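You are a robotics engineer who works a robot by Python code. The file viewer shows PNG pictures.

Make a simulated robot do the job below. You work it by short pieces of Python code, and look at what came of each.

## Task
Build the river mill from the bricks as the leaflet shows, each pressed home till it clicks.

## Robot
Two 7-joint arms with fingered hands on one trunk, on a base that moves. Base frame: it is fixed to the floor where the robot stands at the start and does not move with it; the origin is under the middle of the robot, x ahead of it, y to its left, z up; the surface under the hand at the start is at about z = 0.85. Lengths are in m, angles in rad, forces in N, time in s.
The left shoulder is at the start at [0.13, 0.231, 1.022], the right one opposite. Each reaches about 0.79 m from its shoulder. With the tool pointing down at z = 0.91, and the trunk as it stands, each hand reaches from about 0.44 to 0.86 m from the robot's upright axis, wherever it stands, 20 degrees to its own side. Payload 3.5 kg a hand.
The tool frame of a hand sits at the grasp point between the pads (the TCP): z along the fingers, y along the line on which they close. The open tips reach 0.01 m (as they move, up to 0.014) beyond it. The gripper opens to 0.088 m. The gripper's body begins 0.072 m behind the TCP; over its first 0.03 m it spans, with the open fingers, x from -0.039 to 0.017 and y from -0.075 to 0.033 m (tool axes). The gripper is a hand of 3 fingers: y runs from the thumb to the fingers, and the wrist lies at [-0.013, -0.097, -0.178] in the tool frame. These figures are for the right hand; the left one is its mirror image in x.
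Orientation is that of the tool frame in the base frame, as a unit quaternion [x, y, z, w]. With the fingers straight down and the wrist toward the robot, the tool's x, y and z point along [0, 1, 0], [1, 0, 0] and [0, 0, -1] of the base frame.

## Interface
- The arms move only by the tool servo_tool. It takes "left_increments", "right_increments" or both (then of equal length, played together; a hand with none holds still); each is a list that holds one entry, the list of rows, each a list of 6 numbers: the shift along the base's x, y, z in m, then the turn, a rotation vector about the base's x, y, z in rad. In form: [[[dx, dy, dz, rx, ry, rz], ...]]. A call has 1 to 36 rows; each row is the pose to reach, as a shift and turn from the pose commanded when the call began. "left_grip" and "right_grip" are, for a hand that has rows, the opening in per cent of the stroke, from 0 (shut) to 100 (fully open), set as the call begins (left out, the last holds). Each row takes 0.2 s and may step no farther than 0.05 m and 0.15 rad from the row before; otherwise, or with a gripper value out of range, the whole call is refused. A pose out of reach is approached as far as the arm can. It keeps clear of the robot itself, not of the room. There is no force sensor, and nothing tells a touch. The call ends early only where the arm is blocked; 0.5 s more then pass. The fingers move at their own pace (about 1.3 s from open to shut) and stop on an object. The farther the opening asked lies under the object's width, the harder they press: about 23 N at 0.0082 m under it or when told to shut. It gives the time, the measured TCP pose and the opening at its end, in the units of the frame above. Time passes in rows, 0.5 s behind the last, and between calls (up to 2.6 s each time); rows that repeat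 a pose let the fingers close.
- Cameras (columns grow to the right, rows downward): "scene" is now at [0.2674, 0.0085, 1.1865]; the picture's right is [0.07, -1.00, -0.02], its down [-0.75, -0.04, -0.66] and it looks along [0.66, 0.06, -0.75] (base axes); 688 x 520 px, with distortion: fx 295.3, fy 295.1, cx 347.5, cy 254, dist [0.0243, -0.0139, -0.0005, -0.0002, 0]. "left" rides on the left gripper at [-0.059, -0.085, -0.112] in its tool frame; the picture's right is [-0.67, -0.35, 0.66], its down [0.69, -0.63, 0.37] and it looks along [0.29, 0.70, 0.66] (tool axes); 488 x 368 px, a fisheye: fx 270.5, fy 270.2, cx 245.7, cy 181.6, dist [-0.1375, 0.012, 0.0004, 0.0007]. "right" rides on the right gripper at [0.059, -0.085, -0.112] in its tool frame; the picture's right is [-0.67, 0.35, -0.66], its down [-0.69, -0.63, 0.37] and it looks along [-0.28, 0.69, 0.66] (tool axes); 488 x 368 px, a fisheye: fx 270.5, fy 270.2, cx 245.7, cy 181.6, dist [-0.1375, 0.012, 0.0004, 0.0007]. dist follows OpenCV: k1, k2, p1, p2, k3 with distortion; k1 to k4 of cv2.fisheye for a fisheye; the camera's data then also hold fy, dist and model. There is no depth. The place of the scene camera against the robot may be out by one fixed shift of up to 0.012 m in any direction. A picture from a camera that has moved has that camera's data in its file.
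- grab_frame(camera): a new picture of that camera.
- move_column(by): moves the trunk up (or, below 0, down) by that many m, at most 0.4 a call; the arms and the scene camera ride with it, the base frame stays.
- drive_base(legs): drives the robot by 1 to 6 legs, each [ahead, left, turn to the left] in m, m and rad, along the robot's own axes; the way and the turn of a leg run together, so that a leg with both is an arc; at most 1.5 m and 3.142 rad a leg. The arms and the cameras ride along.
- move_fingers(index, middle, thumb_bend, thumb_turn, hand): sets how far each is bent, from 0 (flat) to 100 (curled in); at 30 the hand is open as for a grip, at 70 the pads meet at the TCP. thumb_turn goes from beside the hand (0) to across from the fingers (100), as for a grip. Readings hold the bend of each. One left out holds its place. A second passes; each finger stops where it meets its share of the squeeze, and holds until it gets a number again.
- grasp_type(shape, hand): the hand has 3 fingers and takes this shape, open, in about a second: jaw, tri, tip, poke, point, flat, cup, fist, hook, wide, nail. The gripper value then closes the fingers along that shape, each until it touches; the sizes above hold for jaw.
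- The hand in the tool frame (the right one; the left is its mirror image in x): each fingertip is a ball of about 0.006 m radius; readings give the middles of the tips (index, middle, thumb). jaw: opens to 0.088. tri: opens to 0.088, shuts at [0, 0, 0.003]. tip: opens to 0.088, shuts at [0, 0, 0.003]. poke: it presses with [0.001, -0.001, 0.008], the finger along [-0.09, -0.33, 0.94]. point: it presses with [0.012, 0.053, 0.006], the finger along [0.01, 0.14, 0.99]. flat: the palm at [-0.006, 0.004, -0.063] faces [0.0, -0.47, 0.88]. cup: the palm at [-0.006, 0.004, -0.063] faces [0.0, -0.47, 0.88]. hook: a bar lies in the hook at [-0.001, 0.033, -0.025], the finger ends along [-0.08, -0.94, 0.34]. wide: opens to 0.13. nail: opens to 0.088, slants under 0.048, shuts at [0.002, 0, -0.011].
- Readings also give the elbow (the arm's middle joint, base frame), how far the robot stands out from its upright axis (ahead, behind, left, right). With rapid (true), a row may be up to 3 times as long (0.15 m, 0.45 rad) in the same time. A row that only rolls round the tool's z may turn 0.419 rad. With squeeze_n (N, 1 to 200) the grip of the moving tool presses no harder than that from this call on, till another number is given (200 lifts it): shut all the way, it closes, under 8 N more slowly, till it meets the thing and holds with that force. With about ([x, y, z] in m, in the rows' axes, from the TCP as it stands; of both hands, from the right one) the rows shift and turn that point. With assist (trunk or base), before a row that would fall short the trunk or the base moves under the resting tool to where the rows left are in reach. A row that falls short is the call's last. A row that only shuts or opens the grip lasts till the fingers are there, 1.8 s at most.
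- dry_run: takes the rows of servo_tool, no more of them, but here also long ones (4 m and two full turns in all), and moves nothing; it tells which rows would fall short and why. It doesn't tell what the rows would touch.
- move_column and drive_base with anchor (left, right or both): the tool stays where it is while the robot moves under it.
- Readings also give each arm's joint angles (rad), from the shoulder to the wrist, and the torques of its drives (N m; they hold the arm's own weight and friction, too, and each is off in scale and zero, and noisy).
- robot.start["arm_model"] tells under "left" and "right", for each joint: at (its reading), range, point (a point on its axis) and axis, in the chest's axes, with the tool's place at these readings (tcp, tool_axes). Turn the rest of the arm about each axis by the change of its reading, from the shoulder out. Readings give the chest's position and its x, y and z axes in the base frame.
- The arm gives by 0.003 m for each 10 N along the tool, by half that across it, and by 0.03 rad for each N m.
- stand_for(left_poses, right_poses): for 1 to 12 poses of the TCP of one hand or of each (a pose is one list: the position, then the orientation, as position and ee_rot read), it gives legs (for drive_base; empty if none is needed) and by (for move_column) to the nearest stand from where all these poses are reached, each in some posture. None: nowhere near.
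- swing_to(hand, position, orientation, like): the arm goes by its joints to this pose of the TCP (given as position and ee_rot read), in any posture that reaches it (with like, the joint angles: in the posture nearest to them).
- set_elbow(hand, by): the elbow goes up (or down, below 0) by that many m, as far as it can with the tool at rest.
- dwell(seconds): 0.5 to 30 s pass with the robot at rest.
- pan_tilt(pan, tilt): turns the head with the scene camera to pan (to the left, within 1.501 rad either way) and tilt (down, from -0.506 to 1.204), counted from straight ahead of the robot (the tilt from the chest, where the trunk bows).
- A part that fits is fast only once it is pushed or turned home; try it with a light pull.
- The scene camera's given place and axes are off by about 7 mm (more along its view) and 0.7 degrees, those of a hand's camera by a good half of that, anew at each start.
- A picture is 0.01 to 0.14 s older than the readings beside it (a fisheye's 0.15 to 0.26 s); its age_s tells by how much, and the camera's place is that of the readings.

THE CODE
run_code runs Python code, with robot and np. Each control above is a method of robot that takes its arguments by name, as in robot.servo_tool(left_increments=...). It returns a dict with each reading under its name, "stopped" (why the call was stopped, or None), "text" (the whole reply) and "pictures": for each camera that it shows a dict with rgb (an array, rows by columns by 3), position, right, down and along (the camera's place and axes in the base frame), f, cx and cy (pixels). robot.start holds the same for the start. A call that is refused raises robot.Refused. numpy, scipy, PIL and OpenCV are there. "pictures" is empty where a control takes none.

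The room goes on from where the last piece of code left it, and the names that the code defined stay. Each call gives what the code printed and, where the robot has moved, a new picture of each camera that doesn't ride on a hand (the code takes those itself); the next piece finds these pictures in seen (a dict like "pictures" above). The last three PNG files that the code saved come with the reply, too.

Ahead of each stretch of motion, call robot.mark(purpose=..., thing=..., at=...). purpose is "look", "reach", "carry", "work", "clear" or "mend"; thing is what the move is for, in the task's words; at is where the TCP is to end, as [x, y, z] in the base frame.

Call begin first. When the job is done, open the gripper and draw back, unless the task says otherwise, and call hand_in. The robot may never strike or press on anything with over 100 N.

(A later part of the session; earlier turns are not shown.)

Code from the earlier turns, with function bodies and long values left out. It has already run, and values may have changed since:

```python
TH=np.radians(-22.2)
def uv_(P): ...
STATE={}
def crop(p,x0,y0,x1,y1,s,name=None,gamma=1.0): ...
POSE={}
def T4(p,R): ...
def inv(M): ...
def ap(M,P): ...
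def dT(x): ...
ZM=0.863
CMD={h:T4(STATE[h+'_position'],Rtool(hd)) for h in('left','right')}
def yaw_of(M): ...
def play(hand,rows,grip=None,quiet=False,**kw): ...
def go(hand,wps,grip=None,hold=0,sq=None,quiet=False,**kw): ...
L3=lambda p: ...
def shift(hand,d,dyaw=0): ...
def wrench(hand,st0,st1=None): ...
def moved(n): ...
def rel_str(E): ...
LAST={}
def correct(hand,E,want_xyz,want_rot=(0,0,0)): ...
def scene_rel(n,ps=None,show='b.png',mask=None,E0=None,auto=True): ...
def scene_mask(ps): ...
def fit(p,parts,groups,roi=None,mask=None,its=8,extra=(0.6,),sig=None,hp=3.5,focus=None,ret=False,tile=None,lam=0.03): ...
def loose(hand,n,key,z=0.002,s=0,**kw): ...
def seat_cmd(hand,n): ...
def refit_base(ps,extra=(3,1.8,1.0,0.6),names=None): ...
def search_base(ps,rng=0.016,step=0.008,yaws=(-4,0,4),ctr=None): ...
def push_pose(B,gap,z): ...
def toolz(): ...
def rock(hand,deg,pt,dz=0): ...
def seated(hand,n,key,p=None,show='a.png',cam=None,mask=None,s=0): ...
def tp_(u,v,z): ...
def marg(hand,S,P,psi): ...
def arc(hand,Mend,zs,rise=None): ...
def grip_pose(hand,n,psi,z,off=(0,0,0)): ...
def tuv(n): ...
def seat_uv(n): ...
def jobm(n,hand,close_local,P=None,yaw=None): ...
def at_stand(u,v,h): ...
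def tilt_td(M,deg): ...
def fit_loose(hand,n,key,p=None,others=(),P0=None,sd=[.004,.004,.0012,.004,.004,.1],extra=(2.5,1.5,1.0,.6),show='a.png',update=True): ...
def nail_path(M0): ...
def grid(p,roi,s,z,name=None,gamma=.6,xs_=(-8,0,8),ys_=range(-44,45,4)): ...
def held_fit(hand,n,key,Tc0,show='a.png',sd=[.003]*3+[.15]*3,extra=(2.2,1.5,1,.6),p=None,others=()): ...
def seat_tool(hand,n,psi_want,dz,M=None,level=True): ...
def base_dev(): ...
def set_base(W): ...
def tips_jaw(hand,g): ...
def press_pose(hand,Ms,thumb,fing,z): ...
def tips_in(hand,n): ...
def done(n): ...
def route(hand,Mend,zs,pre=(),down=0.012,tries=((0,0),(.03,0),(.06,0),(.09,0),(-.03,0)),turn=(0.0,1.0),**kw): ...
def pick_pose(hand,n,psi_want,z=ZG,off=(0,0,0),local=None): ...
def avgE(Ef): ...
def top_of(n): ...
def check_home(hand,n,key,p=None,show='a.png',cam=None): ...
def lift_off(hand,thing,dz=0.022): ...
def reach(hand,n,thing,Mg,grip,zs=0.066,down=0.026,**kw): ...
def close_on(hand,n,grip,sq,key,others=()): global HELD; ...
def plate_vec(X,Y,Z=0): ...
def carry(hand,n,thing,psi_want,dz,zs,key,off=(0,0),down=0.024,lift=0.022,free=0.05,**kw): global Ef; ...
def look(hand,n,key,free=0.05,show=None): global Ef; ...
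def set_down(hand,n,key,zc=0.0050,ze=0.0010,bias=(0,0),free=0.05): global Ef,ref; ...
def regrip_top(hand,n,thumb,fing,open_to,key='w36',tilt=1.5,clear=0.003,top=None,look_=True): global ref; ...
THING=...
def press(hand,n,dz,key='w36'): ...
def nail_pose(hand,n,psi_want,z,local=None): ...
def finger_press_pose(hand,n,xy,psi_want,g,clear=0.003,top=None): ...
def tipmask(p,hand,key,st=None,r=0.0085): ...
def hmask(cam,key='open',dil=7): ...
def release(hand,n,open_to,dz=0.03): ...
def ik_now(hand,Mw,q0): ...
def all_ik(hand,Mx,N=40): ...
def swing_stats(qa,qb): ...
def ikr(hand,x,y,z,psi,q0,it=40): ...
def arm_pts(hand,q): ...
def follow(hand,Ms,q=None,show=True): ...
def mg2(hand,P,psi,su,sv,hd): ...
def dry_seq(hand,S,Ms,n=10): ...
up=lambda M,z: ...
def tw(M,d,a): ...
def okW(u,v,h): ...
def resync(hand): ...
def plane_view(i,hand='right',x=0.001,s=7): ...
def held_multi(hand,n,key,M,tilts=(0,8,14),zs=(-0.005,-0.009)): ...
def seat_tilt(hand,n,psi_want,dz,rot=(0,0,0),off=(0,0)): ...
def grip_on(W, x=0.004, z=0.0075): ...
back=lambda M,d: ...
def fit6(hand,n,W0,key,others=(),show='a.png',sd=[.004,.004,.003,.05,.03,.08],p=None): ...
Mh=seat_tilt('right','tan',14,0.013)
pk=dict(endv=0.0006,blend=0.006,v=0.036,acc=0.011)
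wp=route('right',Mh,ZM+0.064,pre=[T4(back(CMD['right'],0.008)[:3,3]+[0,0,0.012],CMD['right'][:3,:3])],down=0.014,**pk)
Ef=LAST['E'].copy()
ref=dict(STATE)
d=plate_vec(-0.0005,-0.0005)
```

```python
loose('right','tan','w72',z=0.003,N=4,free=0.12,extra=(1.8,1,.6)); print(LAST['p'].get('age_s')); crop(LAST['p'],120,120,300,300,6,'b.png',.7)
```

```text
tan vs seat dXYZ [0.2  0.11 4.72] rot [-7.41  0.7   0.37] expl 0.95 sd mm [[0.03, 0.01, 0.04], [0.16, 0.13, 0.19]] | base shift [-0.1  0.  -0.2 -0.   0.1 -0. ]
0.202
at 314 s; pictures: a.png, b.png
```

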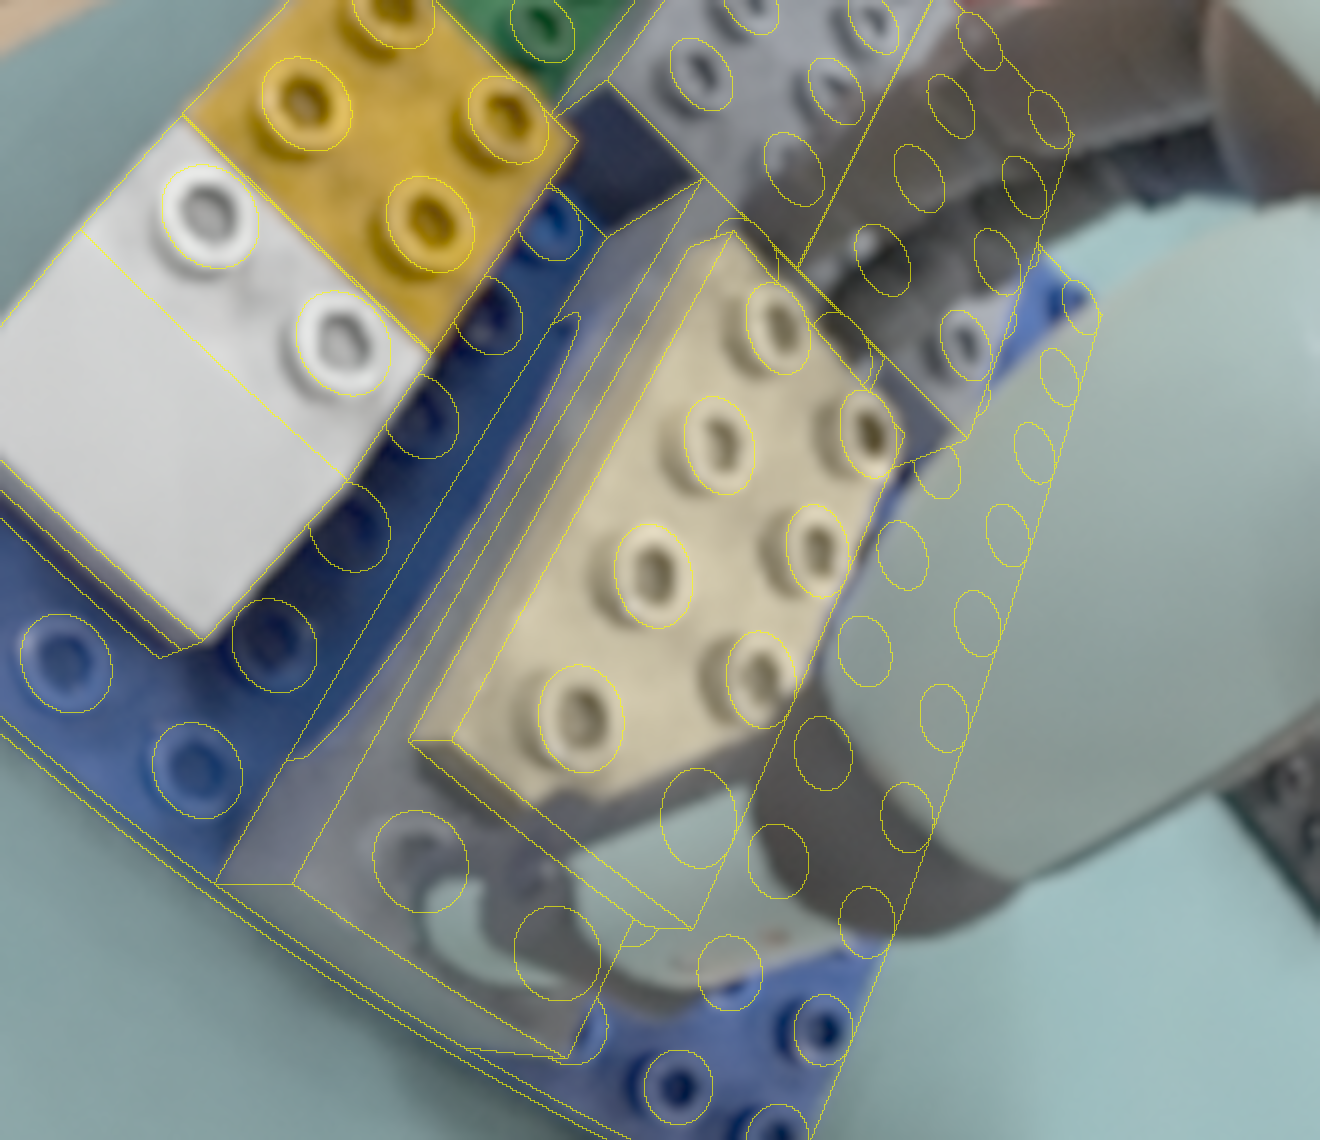

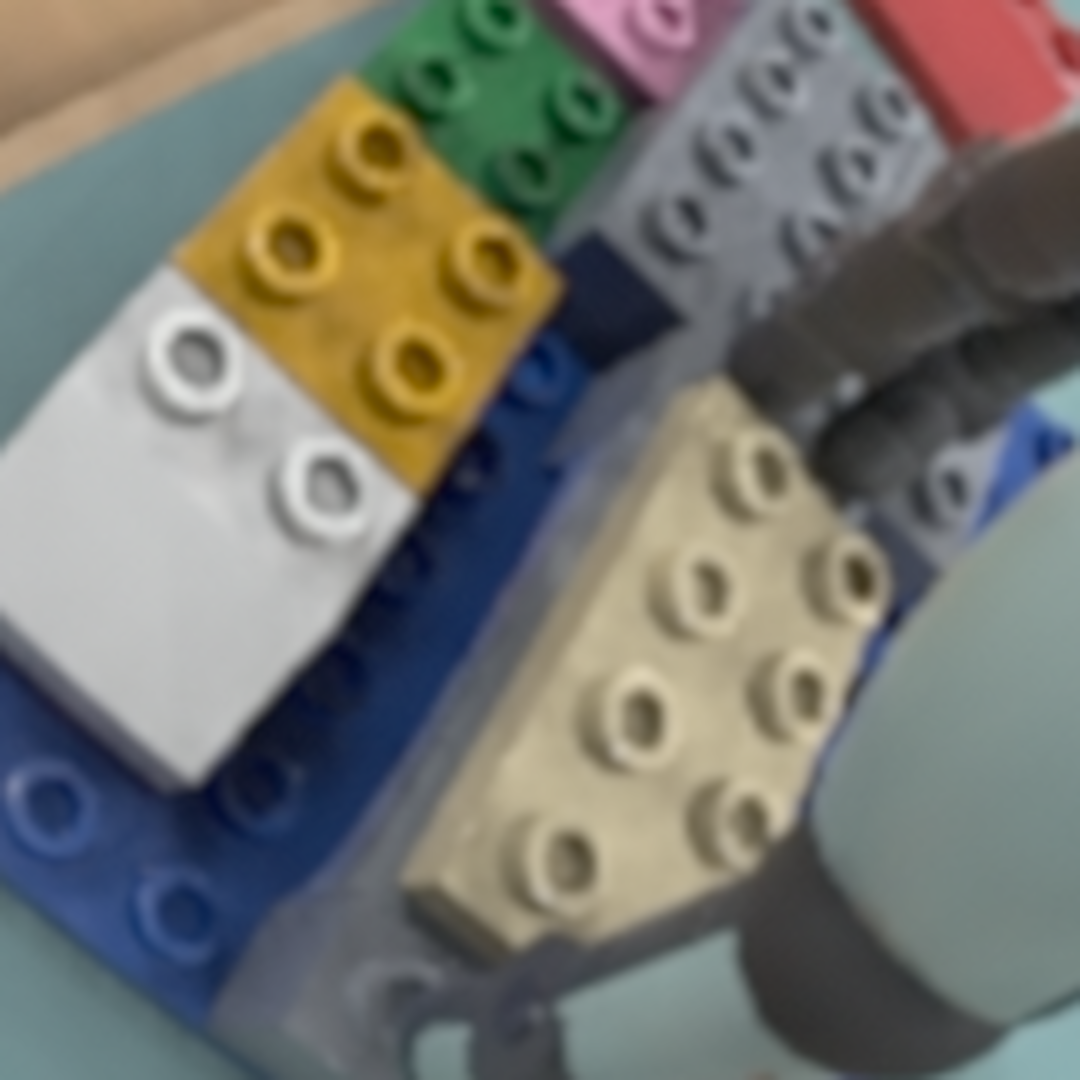

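```python
regrip_top('right','tan',[.024,-.008],[-.024,0],80,key='w36',clear=0.004)
```

```text
t316.1 right cmd [0.7176 0.3269 0.9103] psi 6.3 err [-1.97 -0.07 -0.63  0.21 -0.   -0.24] gap 0.0357 elbow z 1.15
tan vs seat dXYZ [ 0.37 -0.04  4.37] rot [-3.26  0.39 -0.01] expl 0.95 sd mm [[0.03, 0.02, 0.05], [0.18, 0.16, 0.24]] | base shift [-0.1  0.1 -0.4 -0.1  0.1  0. ]
[[-24.2, -6.9, 22.1], [-22.7, 7.3, 22.3], [21.7, -6.9, 22.0]]
base off: mm [ 0.1  1.7 -0.5] deg [0.08 0.02 0.32]
at 316 s; pictures: scene, a.png
```

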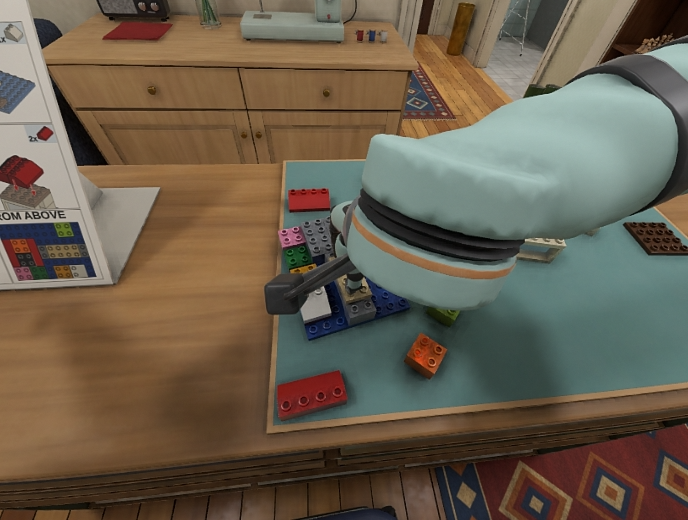

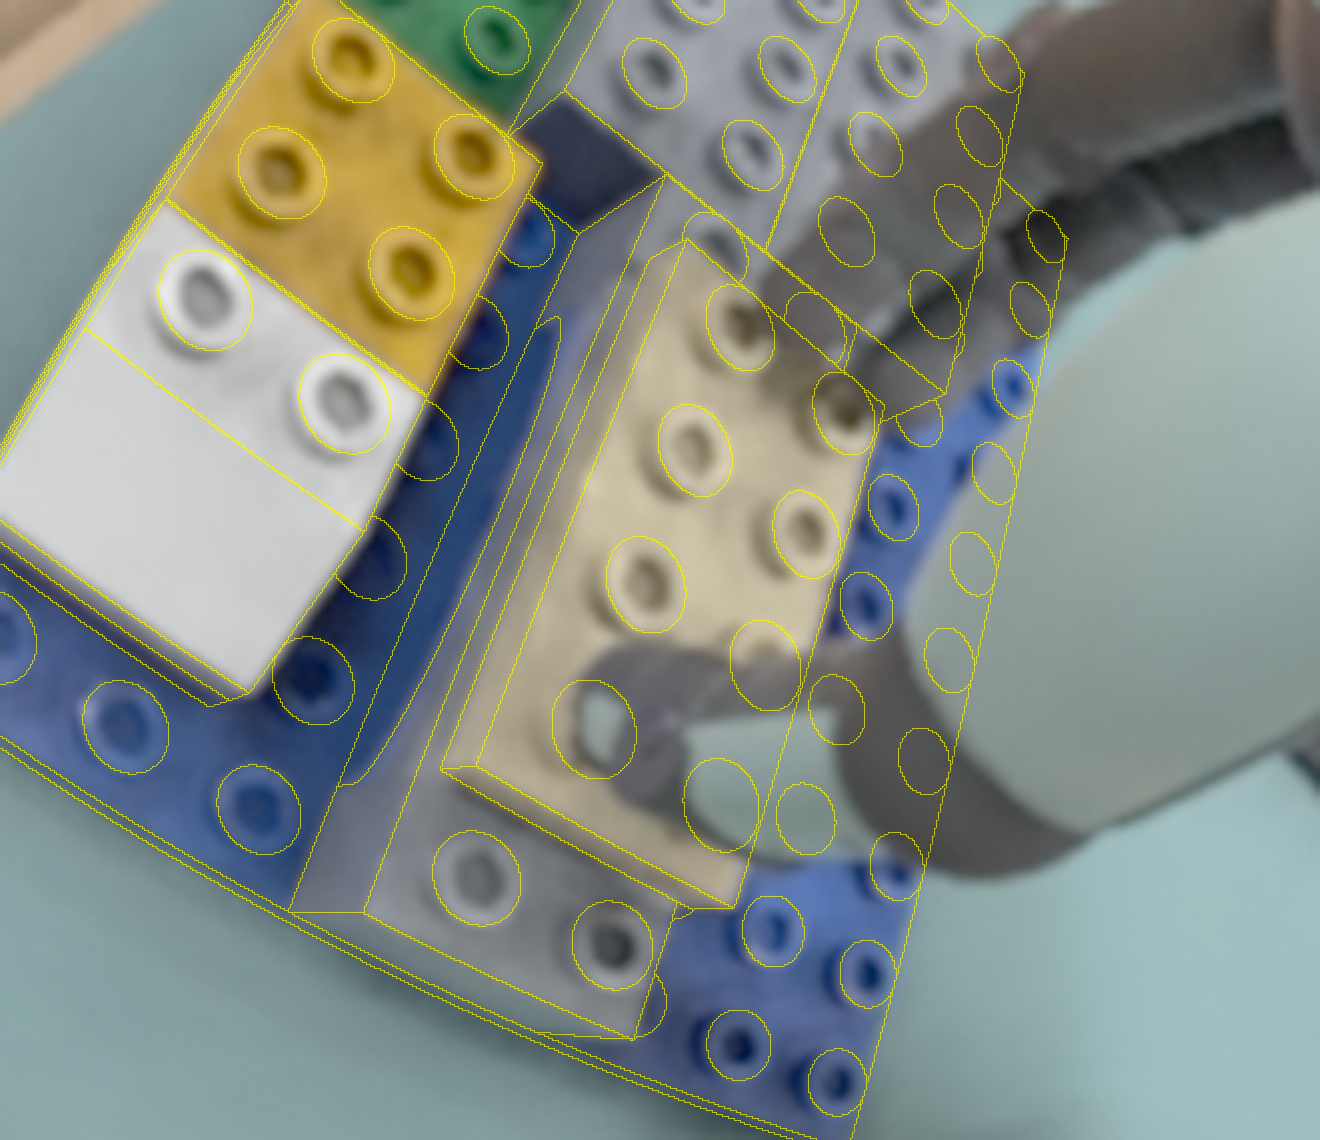

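```python
z=press('right','tan',0.0145)
```

```text
t317.6 right cmd [0.7176 0.3269 0.8958] psi 6.3 err [-1.07  1.13  9.17  0.28 -0.09 -0.08] gap 0.0362 elbow z 1.147
F [-4.8 -0.1 34.1]
tan [right] corner gaps mm [ 1.4  -0.07  1.34  2.82] mean 1.37 expl 0.96 (other start: 1.42, 0.96)
[[-23.4, -6.9, 18.5], [-21.4, 7.7, 18.6], [23.8, -8.4, 17.0]]
base off: mm [0.2 2.5 1.3] deg [-0.03  0.01  0.22]
at 318 s; pictures: scene, a.png
```

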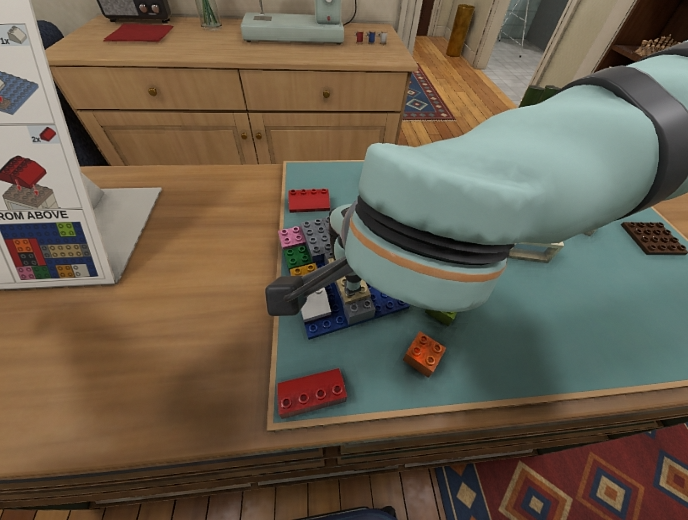

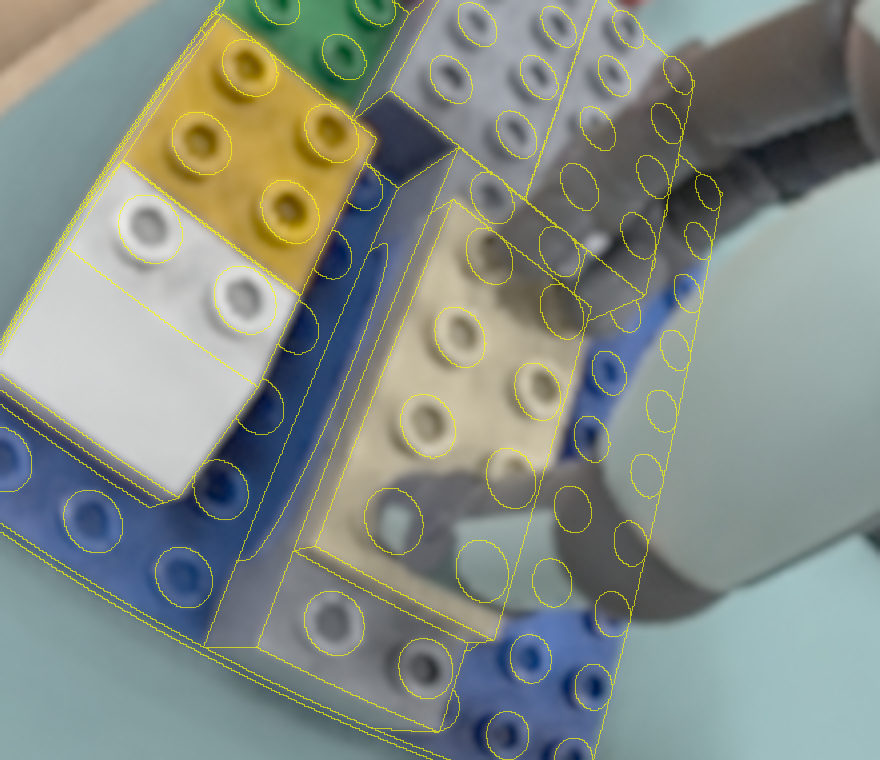

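```python
def rock2(hand,rx,ry,pt,dz=0):
    M=CMD[hand]@T4(pt,np.eye(3))@dT(np.r_[0,0,0,-np.radians(rx),np.radians(ry),0])@T4(-np.array(pt),np.eye(3)); M[2,3]-=dz; return M
go('right',[rock2('right',-2.5,3.0,[0.002,-0.012,0.008],0.0003)],v=0.003,w=0.025,endv=0.001,acc=0.002); print('F',wrench('right',ref).round(1))
z=check_home('right','tan','w36'); print(tips_in('right','tan')); base_dev()
```

```text
t319.2 right cmd [0.7178 0.3264 0.8949] psi 6.4 err [-0.9   0.32  8.71  0.03 -0.75 -0.14] gap 0.0371 elbow z 1.1373
F [-1.6 -0.2 29.1]
tan [right] corner gaps mm [-0.32  0.08 -0.1  -0.5 ] mean -0.21 expl 0.95 (other start: -0.01, 0.95)
[[-24.8, -5.9, 16.5], [-22.5, 7.9, 17.0], [23.6, -7.4, 17.3]]
base off: mm [0.4 1.  0.3] deg [0.05 0.05 0.25]
at 319 s; pictures: scene, a.png
```

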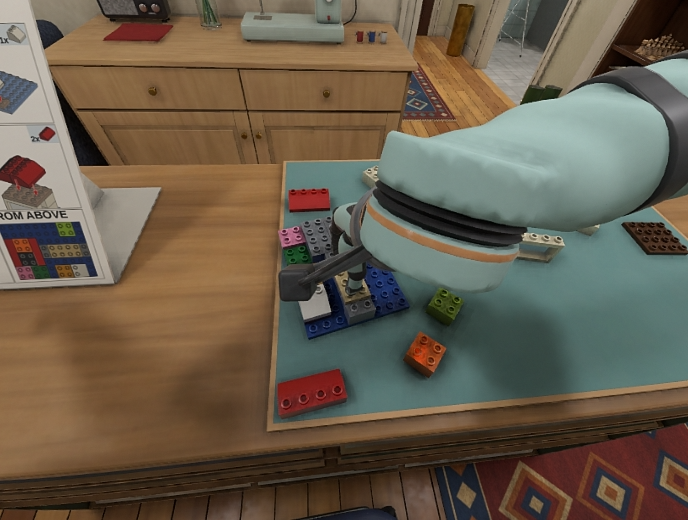

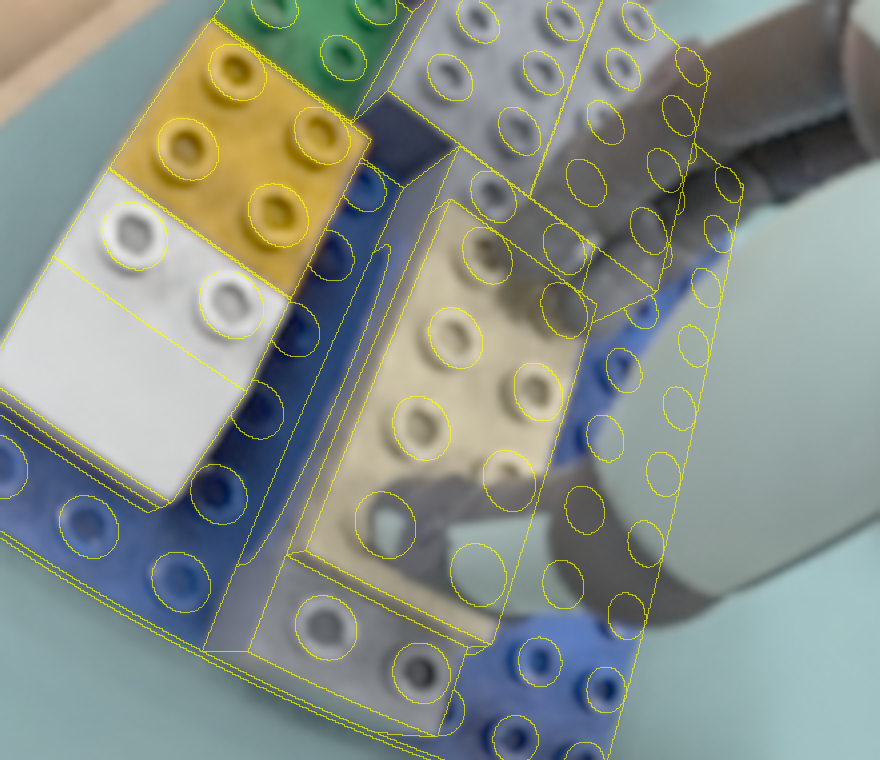

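```python
set_base(LAST['Tb_world']); POSE['tan']=np.array([0,0,ZM,0.]); done('tan')
lift_off('right',THING['tan'],0.020)
Mg=pick_pose('right','creamB',-38,z=0.0180,local=90); print(np.degrees(yaw_of(Mg)-TH))
reach('right','creamB',THING['creamB'],Mg,54,zs=0.072,down=0.028)
M,Wc=fit_loose('right','creamB','w36'); print((ap(inv(M),np.array(STATE['right_fingertips']))*1e3).round(1))
```

```text
done: ['greenP', 'brownP', 'greyA', 'greyB', 'pink', 'yellow', 'white', 'arch', 'tan']
-38.38191192425171
t324.7 right cmd [ 0.6727 -0.0608  0.8768] psi -38.4 err [-0.43  0.05 -0.83  0.17 -0.19  0.02] gap 0.0466 elbow z 1.104
creamB in tool [-1.1 -0.6 17.1] table [0.6434 0.197  0.8598] yaw -128.3 cmd frame [0.6447 0.1974 0.8597] expl 0.94 moved [ 0.7 -0.6  1.  -0.2  0.2  0.1]
[[ -6.2  30.8  14.2]
 [  8.6  30.3  13.9]
 [ -1.8 -29.3  14.7]]
at 325 s; pictures: scene, a.png
```

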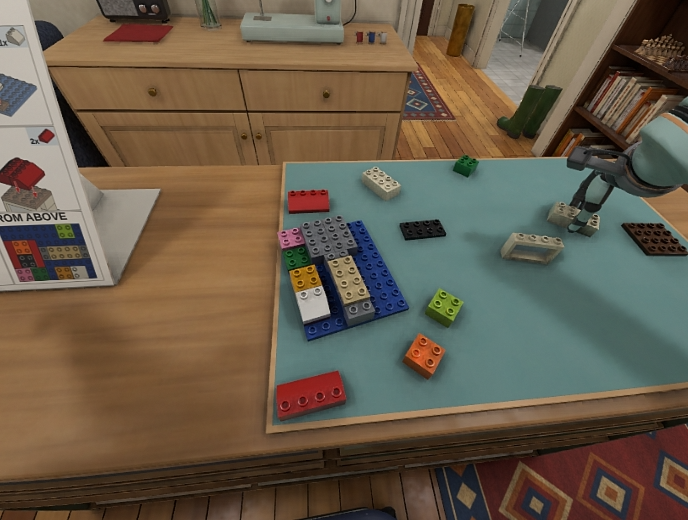

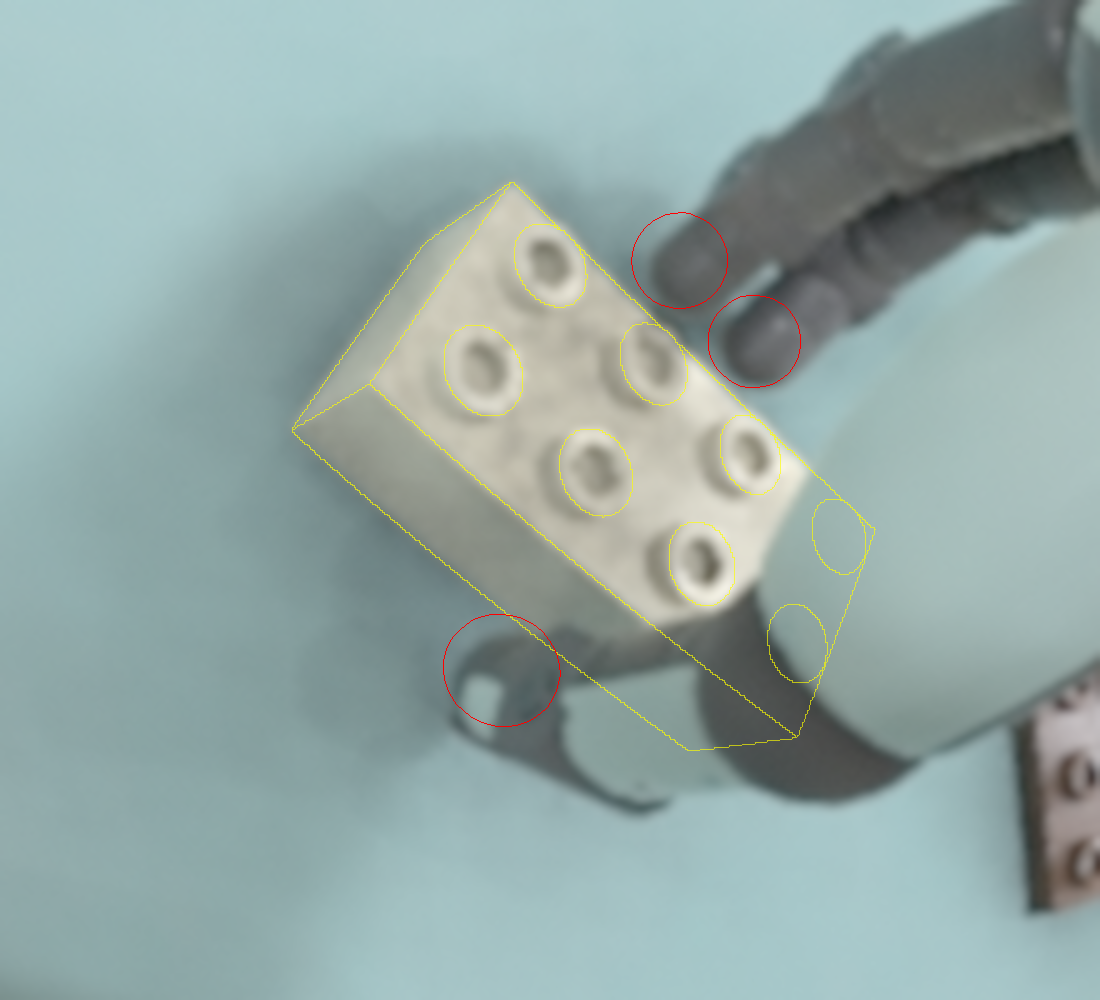

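```python
go('right',[shift('right',[0,0,0.0012])],grip=19,sq=10)
HELD=held_fit('right','creamB','w36',M,sd=[.003]*3+[.05]*3,extra=(1.8,1,.6),show=None); moved('creamB')
assert 0.023<STATE['right_finger_gap']<0.032
carry('right','creamB',THING['creamB'],-76,0.0085,0.080,'w36',off=(0,0),down=0.02); base_dev(); print(tips_in('right','creamB'),STATE['right_joint angles'])
```

```text
t325.4 right cmd [ 0.6727 -0.0608  0.878 ] psi -38.4 err [-2.33  0.05 -0.93  0.17 -0.19  0.02] gap 0.0294 elbow z 1.104
creamB in tool mm [-0.82 -0.86 18.82] up axis deg [-0.3 -0. ] x axis -179.7 expl 0.92 tips in part [[-6.6, 22.2, 15.8], [8.5, 21.6, 14.8], [-1.6, -21.2, 16.2]]
t329.3 right cmd [0.7932 0.2945 0.9117] psi -75.8 err [ 0.52 -1.28 -0.34 -0.   -0.   -0.02] gap 0.0263 elbow z 1.1528
creamB vs seat dXYZ [-0.09  0.66  6.98] rot [ 0.05 -0.02  0.5 ] expl 0.95 sd mm [[0.03, 0.02, 0.08], [0.05, 0.1, 0.11]] | base shift [ 0.9  1.8  0.9  0.  -0.   0.1]
   in tool [-1.32 -0.35 19.31] tilt [ 0.1 -0.1]
   scene dXYZ [-1.13  1.22  6.03] rot [-0.53  0.26  0.3 ] expl 0.94 chi 0.5 => fused [-0.11  0.69  7.02] +- [0.16 0.2  0.28]
base off: mm [0.9 1.9 0.9] deg [ 0.02 -0.    0.06]
[[-6.0, 20.8, 23.2], [7.9, 19.7, 22.3], [-1.5, -19.6, 22.8]] [2.321, 0.585, -1.705, 1.52, -2.299, 2.414, -1.408]
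at 329 s; pictures: scene, a.png
```

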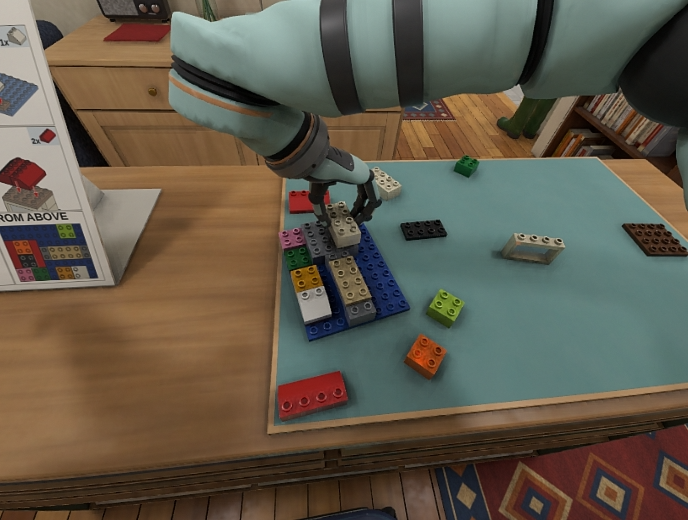

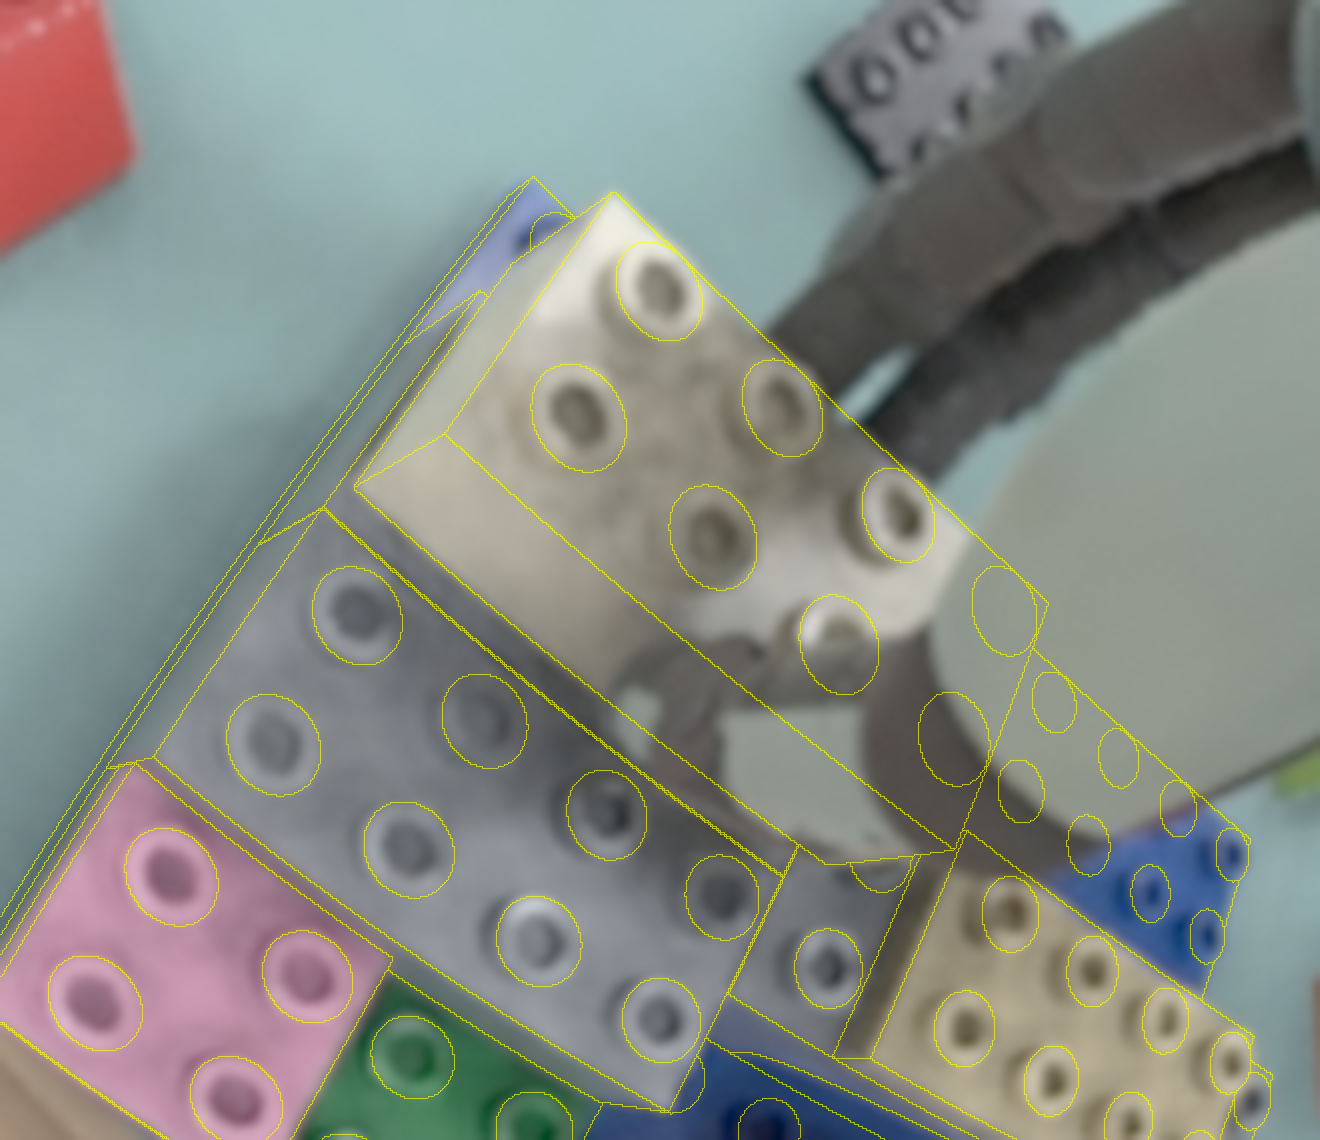

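```python
set_down('right','creamB','w36',zc=0.0050,ze=0.0010)
```

```text
t330.0 right cmd [0.7932 0.2952 0.9057] psi -76.2 err [-0.28 -0.2   0.48  0.23 -0.09 -0.16] gap 0.0264 elbow z 1.1482
F [ 0.8 -1.2  5.4]
creamB vs seat dXYZ [0.11 0.26 3.32] rot [-0.64  1.2   0.12] expl 0.94 sd mm [[0.03, 0.02, 0.07], [0.07, 0.13, 0.13]] | base shift [ 0.1  0.  -0.6 -0.1 -0.3  0. ]
   scene dXYZ [-1.09  0.16  2.52] rot [-0.62  0.74  0.14] expl 0.93 chi 0.8 => fused [-0.06 -0.04  3.69] +- [0.16 0.21 0.28]
tips [[-5.2, 20.7, 19.4], [8.7, 19.6, 18.5], [-1.4, -18.0, 20.0]]
at 330 s; pictures: scene, a.png
```

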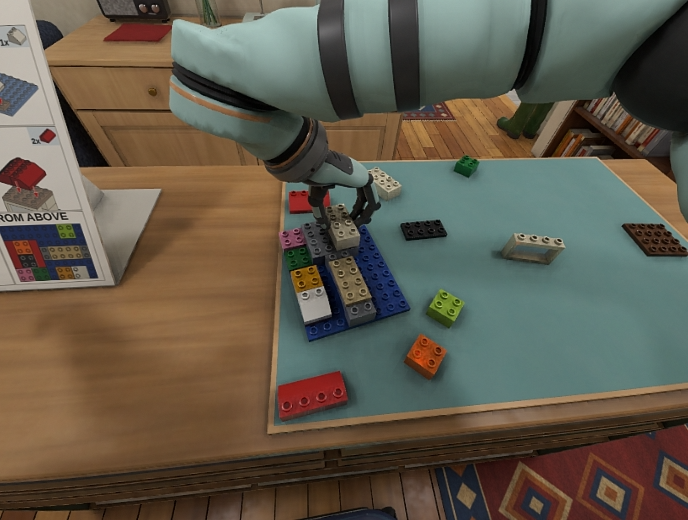

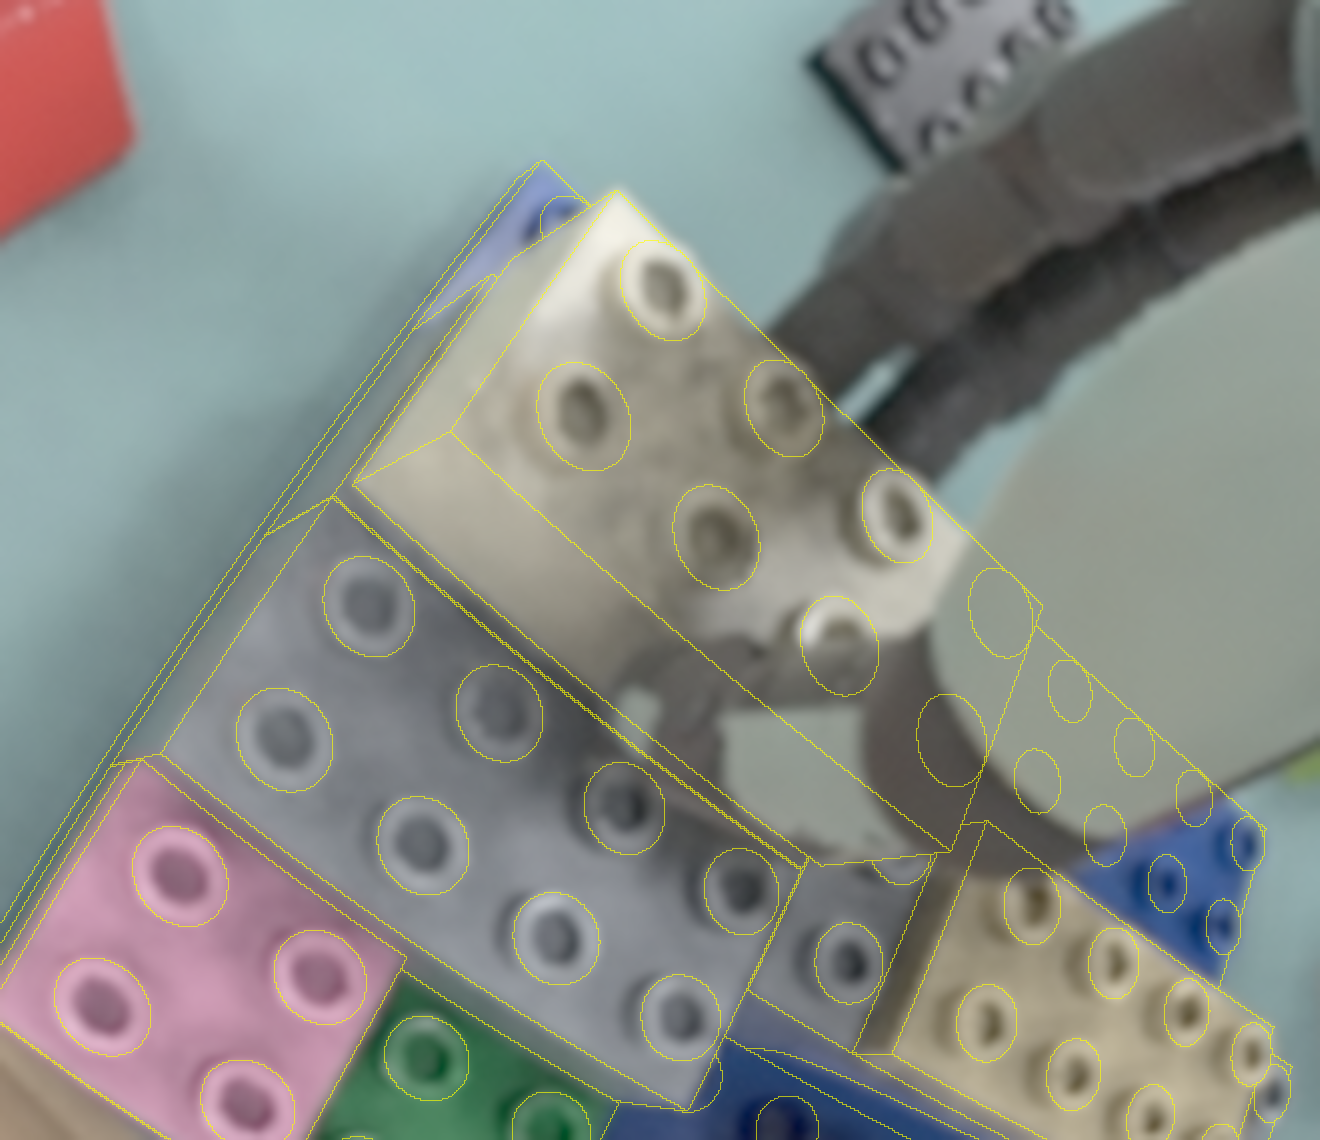

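```python
def press_in(hand,n,dz,grip=12,sq=22,key='w36'):
    robot.mark(purpose='work',thing=THING[n]+' (press home)',at=L3(CMD[hand][:3,3]-[0,0,0.003]))
    go(hand,[shift(hand,[0,0,-dz])],grip=grip,sq=sq,v=0.003,endv=0.0007,acc=0.0015); print('F',wrench(hand,ref).round(1))
    z=check_home(hand,n,key); print(tips_in(hand,n)); base_dev(); return z
z=press_in('right','creamB',0.011)
```

```text
t331.4 right cmd [0.7932 0.2952 0.8947] psi -76.2 err [-0.58  0.2   6.08  0.2  -0.43 -0.28] gap 0.0248 elbow z 1.1438
F [ 2.   2.6 21.2]
creamB [right] corner gaps mm [ 2.81 -0.09 -0.92  1.97] mean 0.94 expl 0.93 (other start: 1.26, 0.92)
[[-4.8, 20.6, 14.9], [8.8, 20.6, 14.8], [-0.2, -18.2, 16.1]]
base off: mm [-0.6 -0.  -0.8] deg [ 0.11  0.18 -0.12]
at 331 s; pictures: scene, a.png
```

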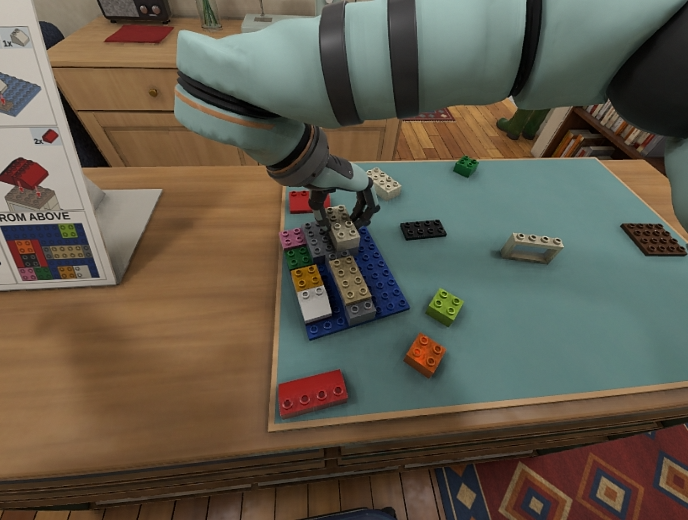

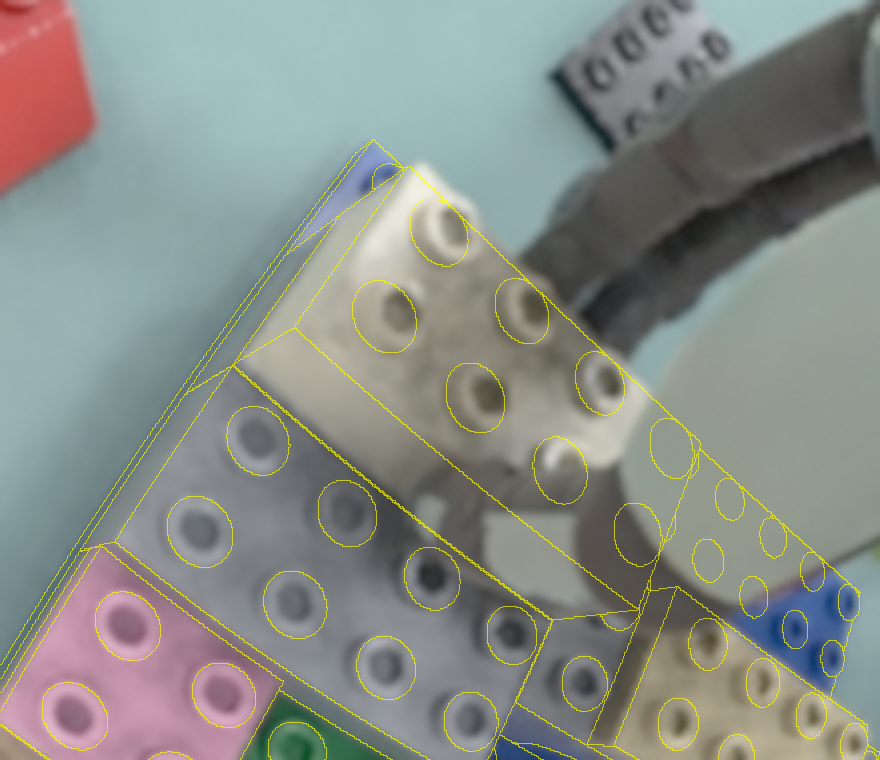

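```python
go('right',[rock2('right',0,-2.0,[-0.002,0,0.003],0.003)],v=0.002,w=0.02,endv=0.0008,acc=0.002); print('F',wrench('right',ref).round(1))
z=check_home('right','creamB','w36'); print(tips_in('right','creamB')); base_dev()
```

```text
t332.2 right cmd [0.7933 0.2952 0.8916] psi -76.2 err [-1.29  0.51  8.35  0.05 -0.46 -0.28] gap 0.0249 elbow z 1.1447
F [ 2.2 -0.3 27.6]
creamB [right] corner gaps mm [ 0.24  0.21 -0.1  -0.07] mean 0.07 expl 0.91 (other start: 3.75, 0.83)
[[-5.3, 20.4, 13.4], [8.3, 20.4, 13.5], [-0.8, -18.3, 14.4]]
base off: mm [-0.8 -0.5  0.1] deg [-0.21 -0.54 -0.1 ]
at 332 s; pictures: scene, a.png
```

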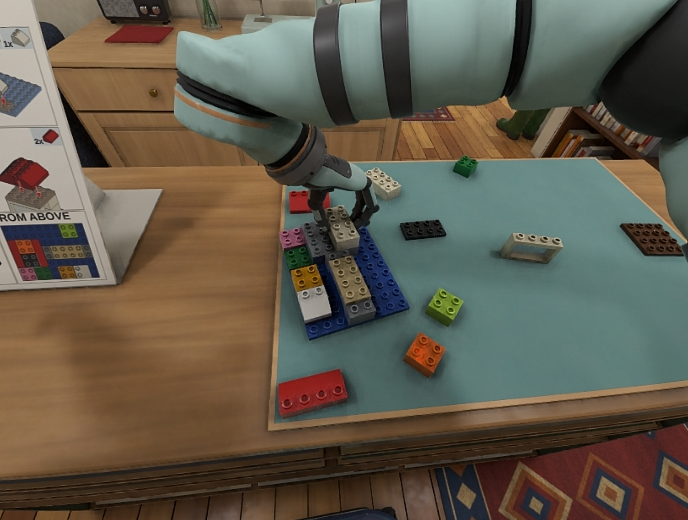

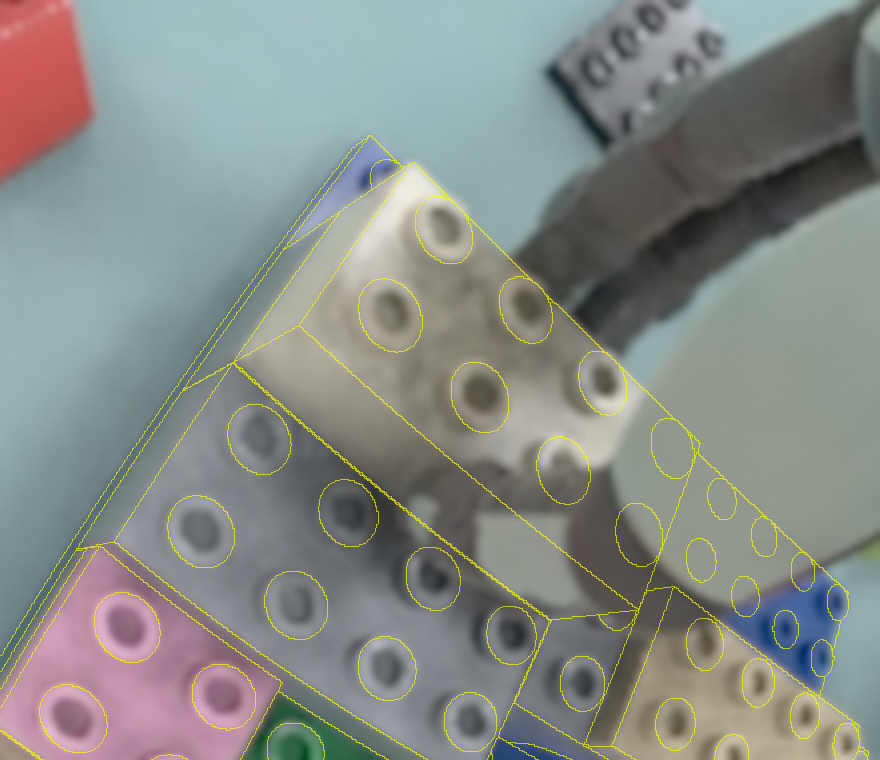

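```python
release('right','creamB',54,dz=0.030); z=check_home('right','creamB','w36',show=None)
assert abs(z).max()<0.8
set_base(LAST['Tb_world']); done('creamB')
Mg=pick_pose('right','creamA',-58,z=0.0190,local=90); print(np.degrees(yaw_of(Mg)-TH))
reach('right','creamA',THING['creamA'],Mg,54,zs=0.070,down=0.028)
M,Wc=fit_loose('right','creamA','w36'); print((ap(inv(M),np.array(STATE['right_fingertips']))*1e3).round(1))
```

```text
creamB [right] corner gaps mm [ 0.01 -0.06 -0.17 -0.1 ] mean -0.08 expl 0.93 (other start: 0.32, 0.93)
done: ['greenP', 'brownP', 'greyA', 'greyB', 'pink', 'yellow', 'white', 'arch', 'tan', 'creamB']
-58.10769300503343
t335.8 right cmd [0.8805 0.1693 0.8778] psi -58.1 err [-0.4   0.34 -0.23  0.11  0.01 -0.4 ] gap 0.0477 elbow z 1.1164
creamA in tool [-2.5 -2.7 20.3] table [0.7488 0.4889 0.8579] yaw 32.0 cmd frame [0.7477 0.4904 0.8575] expl 0.94 moved [-0.8  0.2 -0.9  0.1 -0.1  0.1]
[[  7.4 -32.8  16.6]
 [ -8.4 -33.   15.9]
 [  3.1  27.9  17.8]]
at 336 s; pictures: scene, a.png
```

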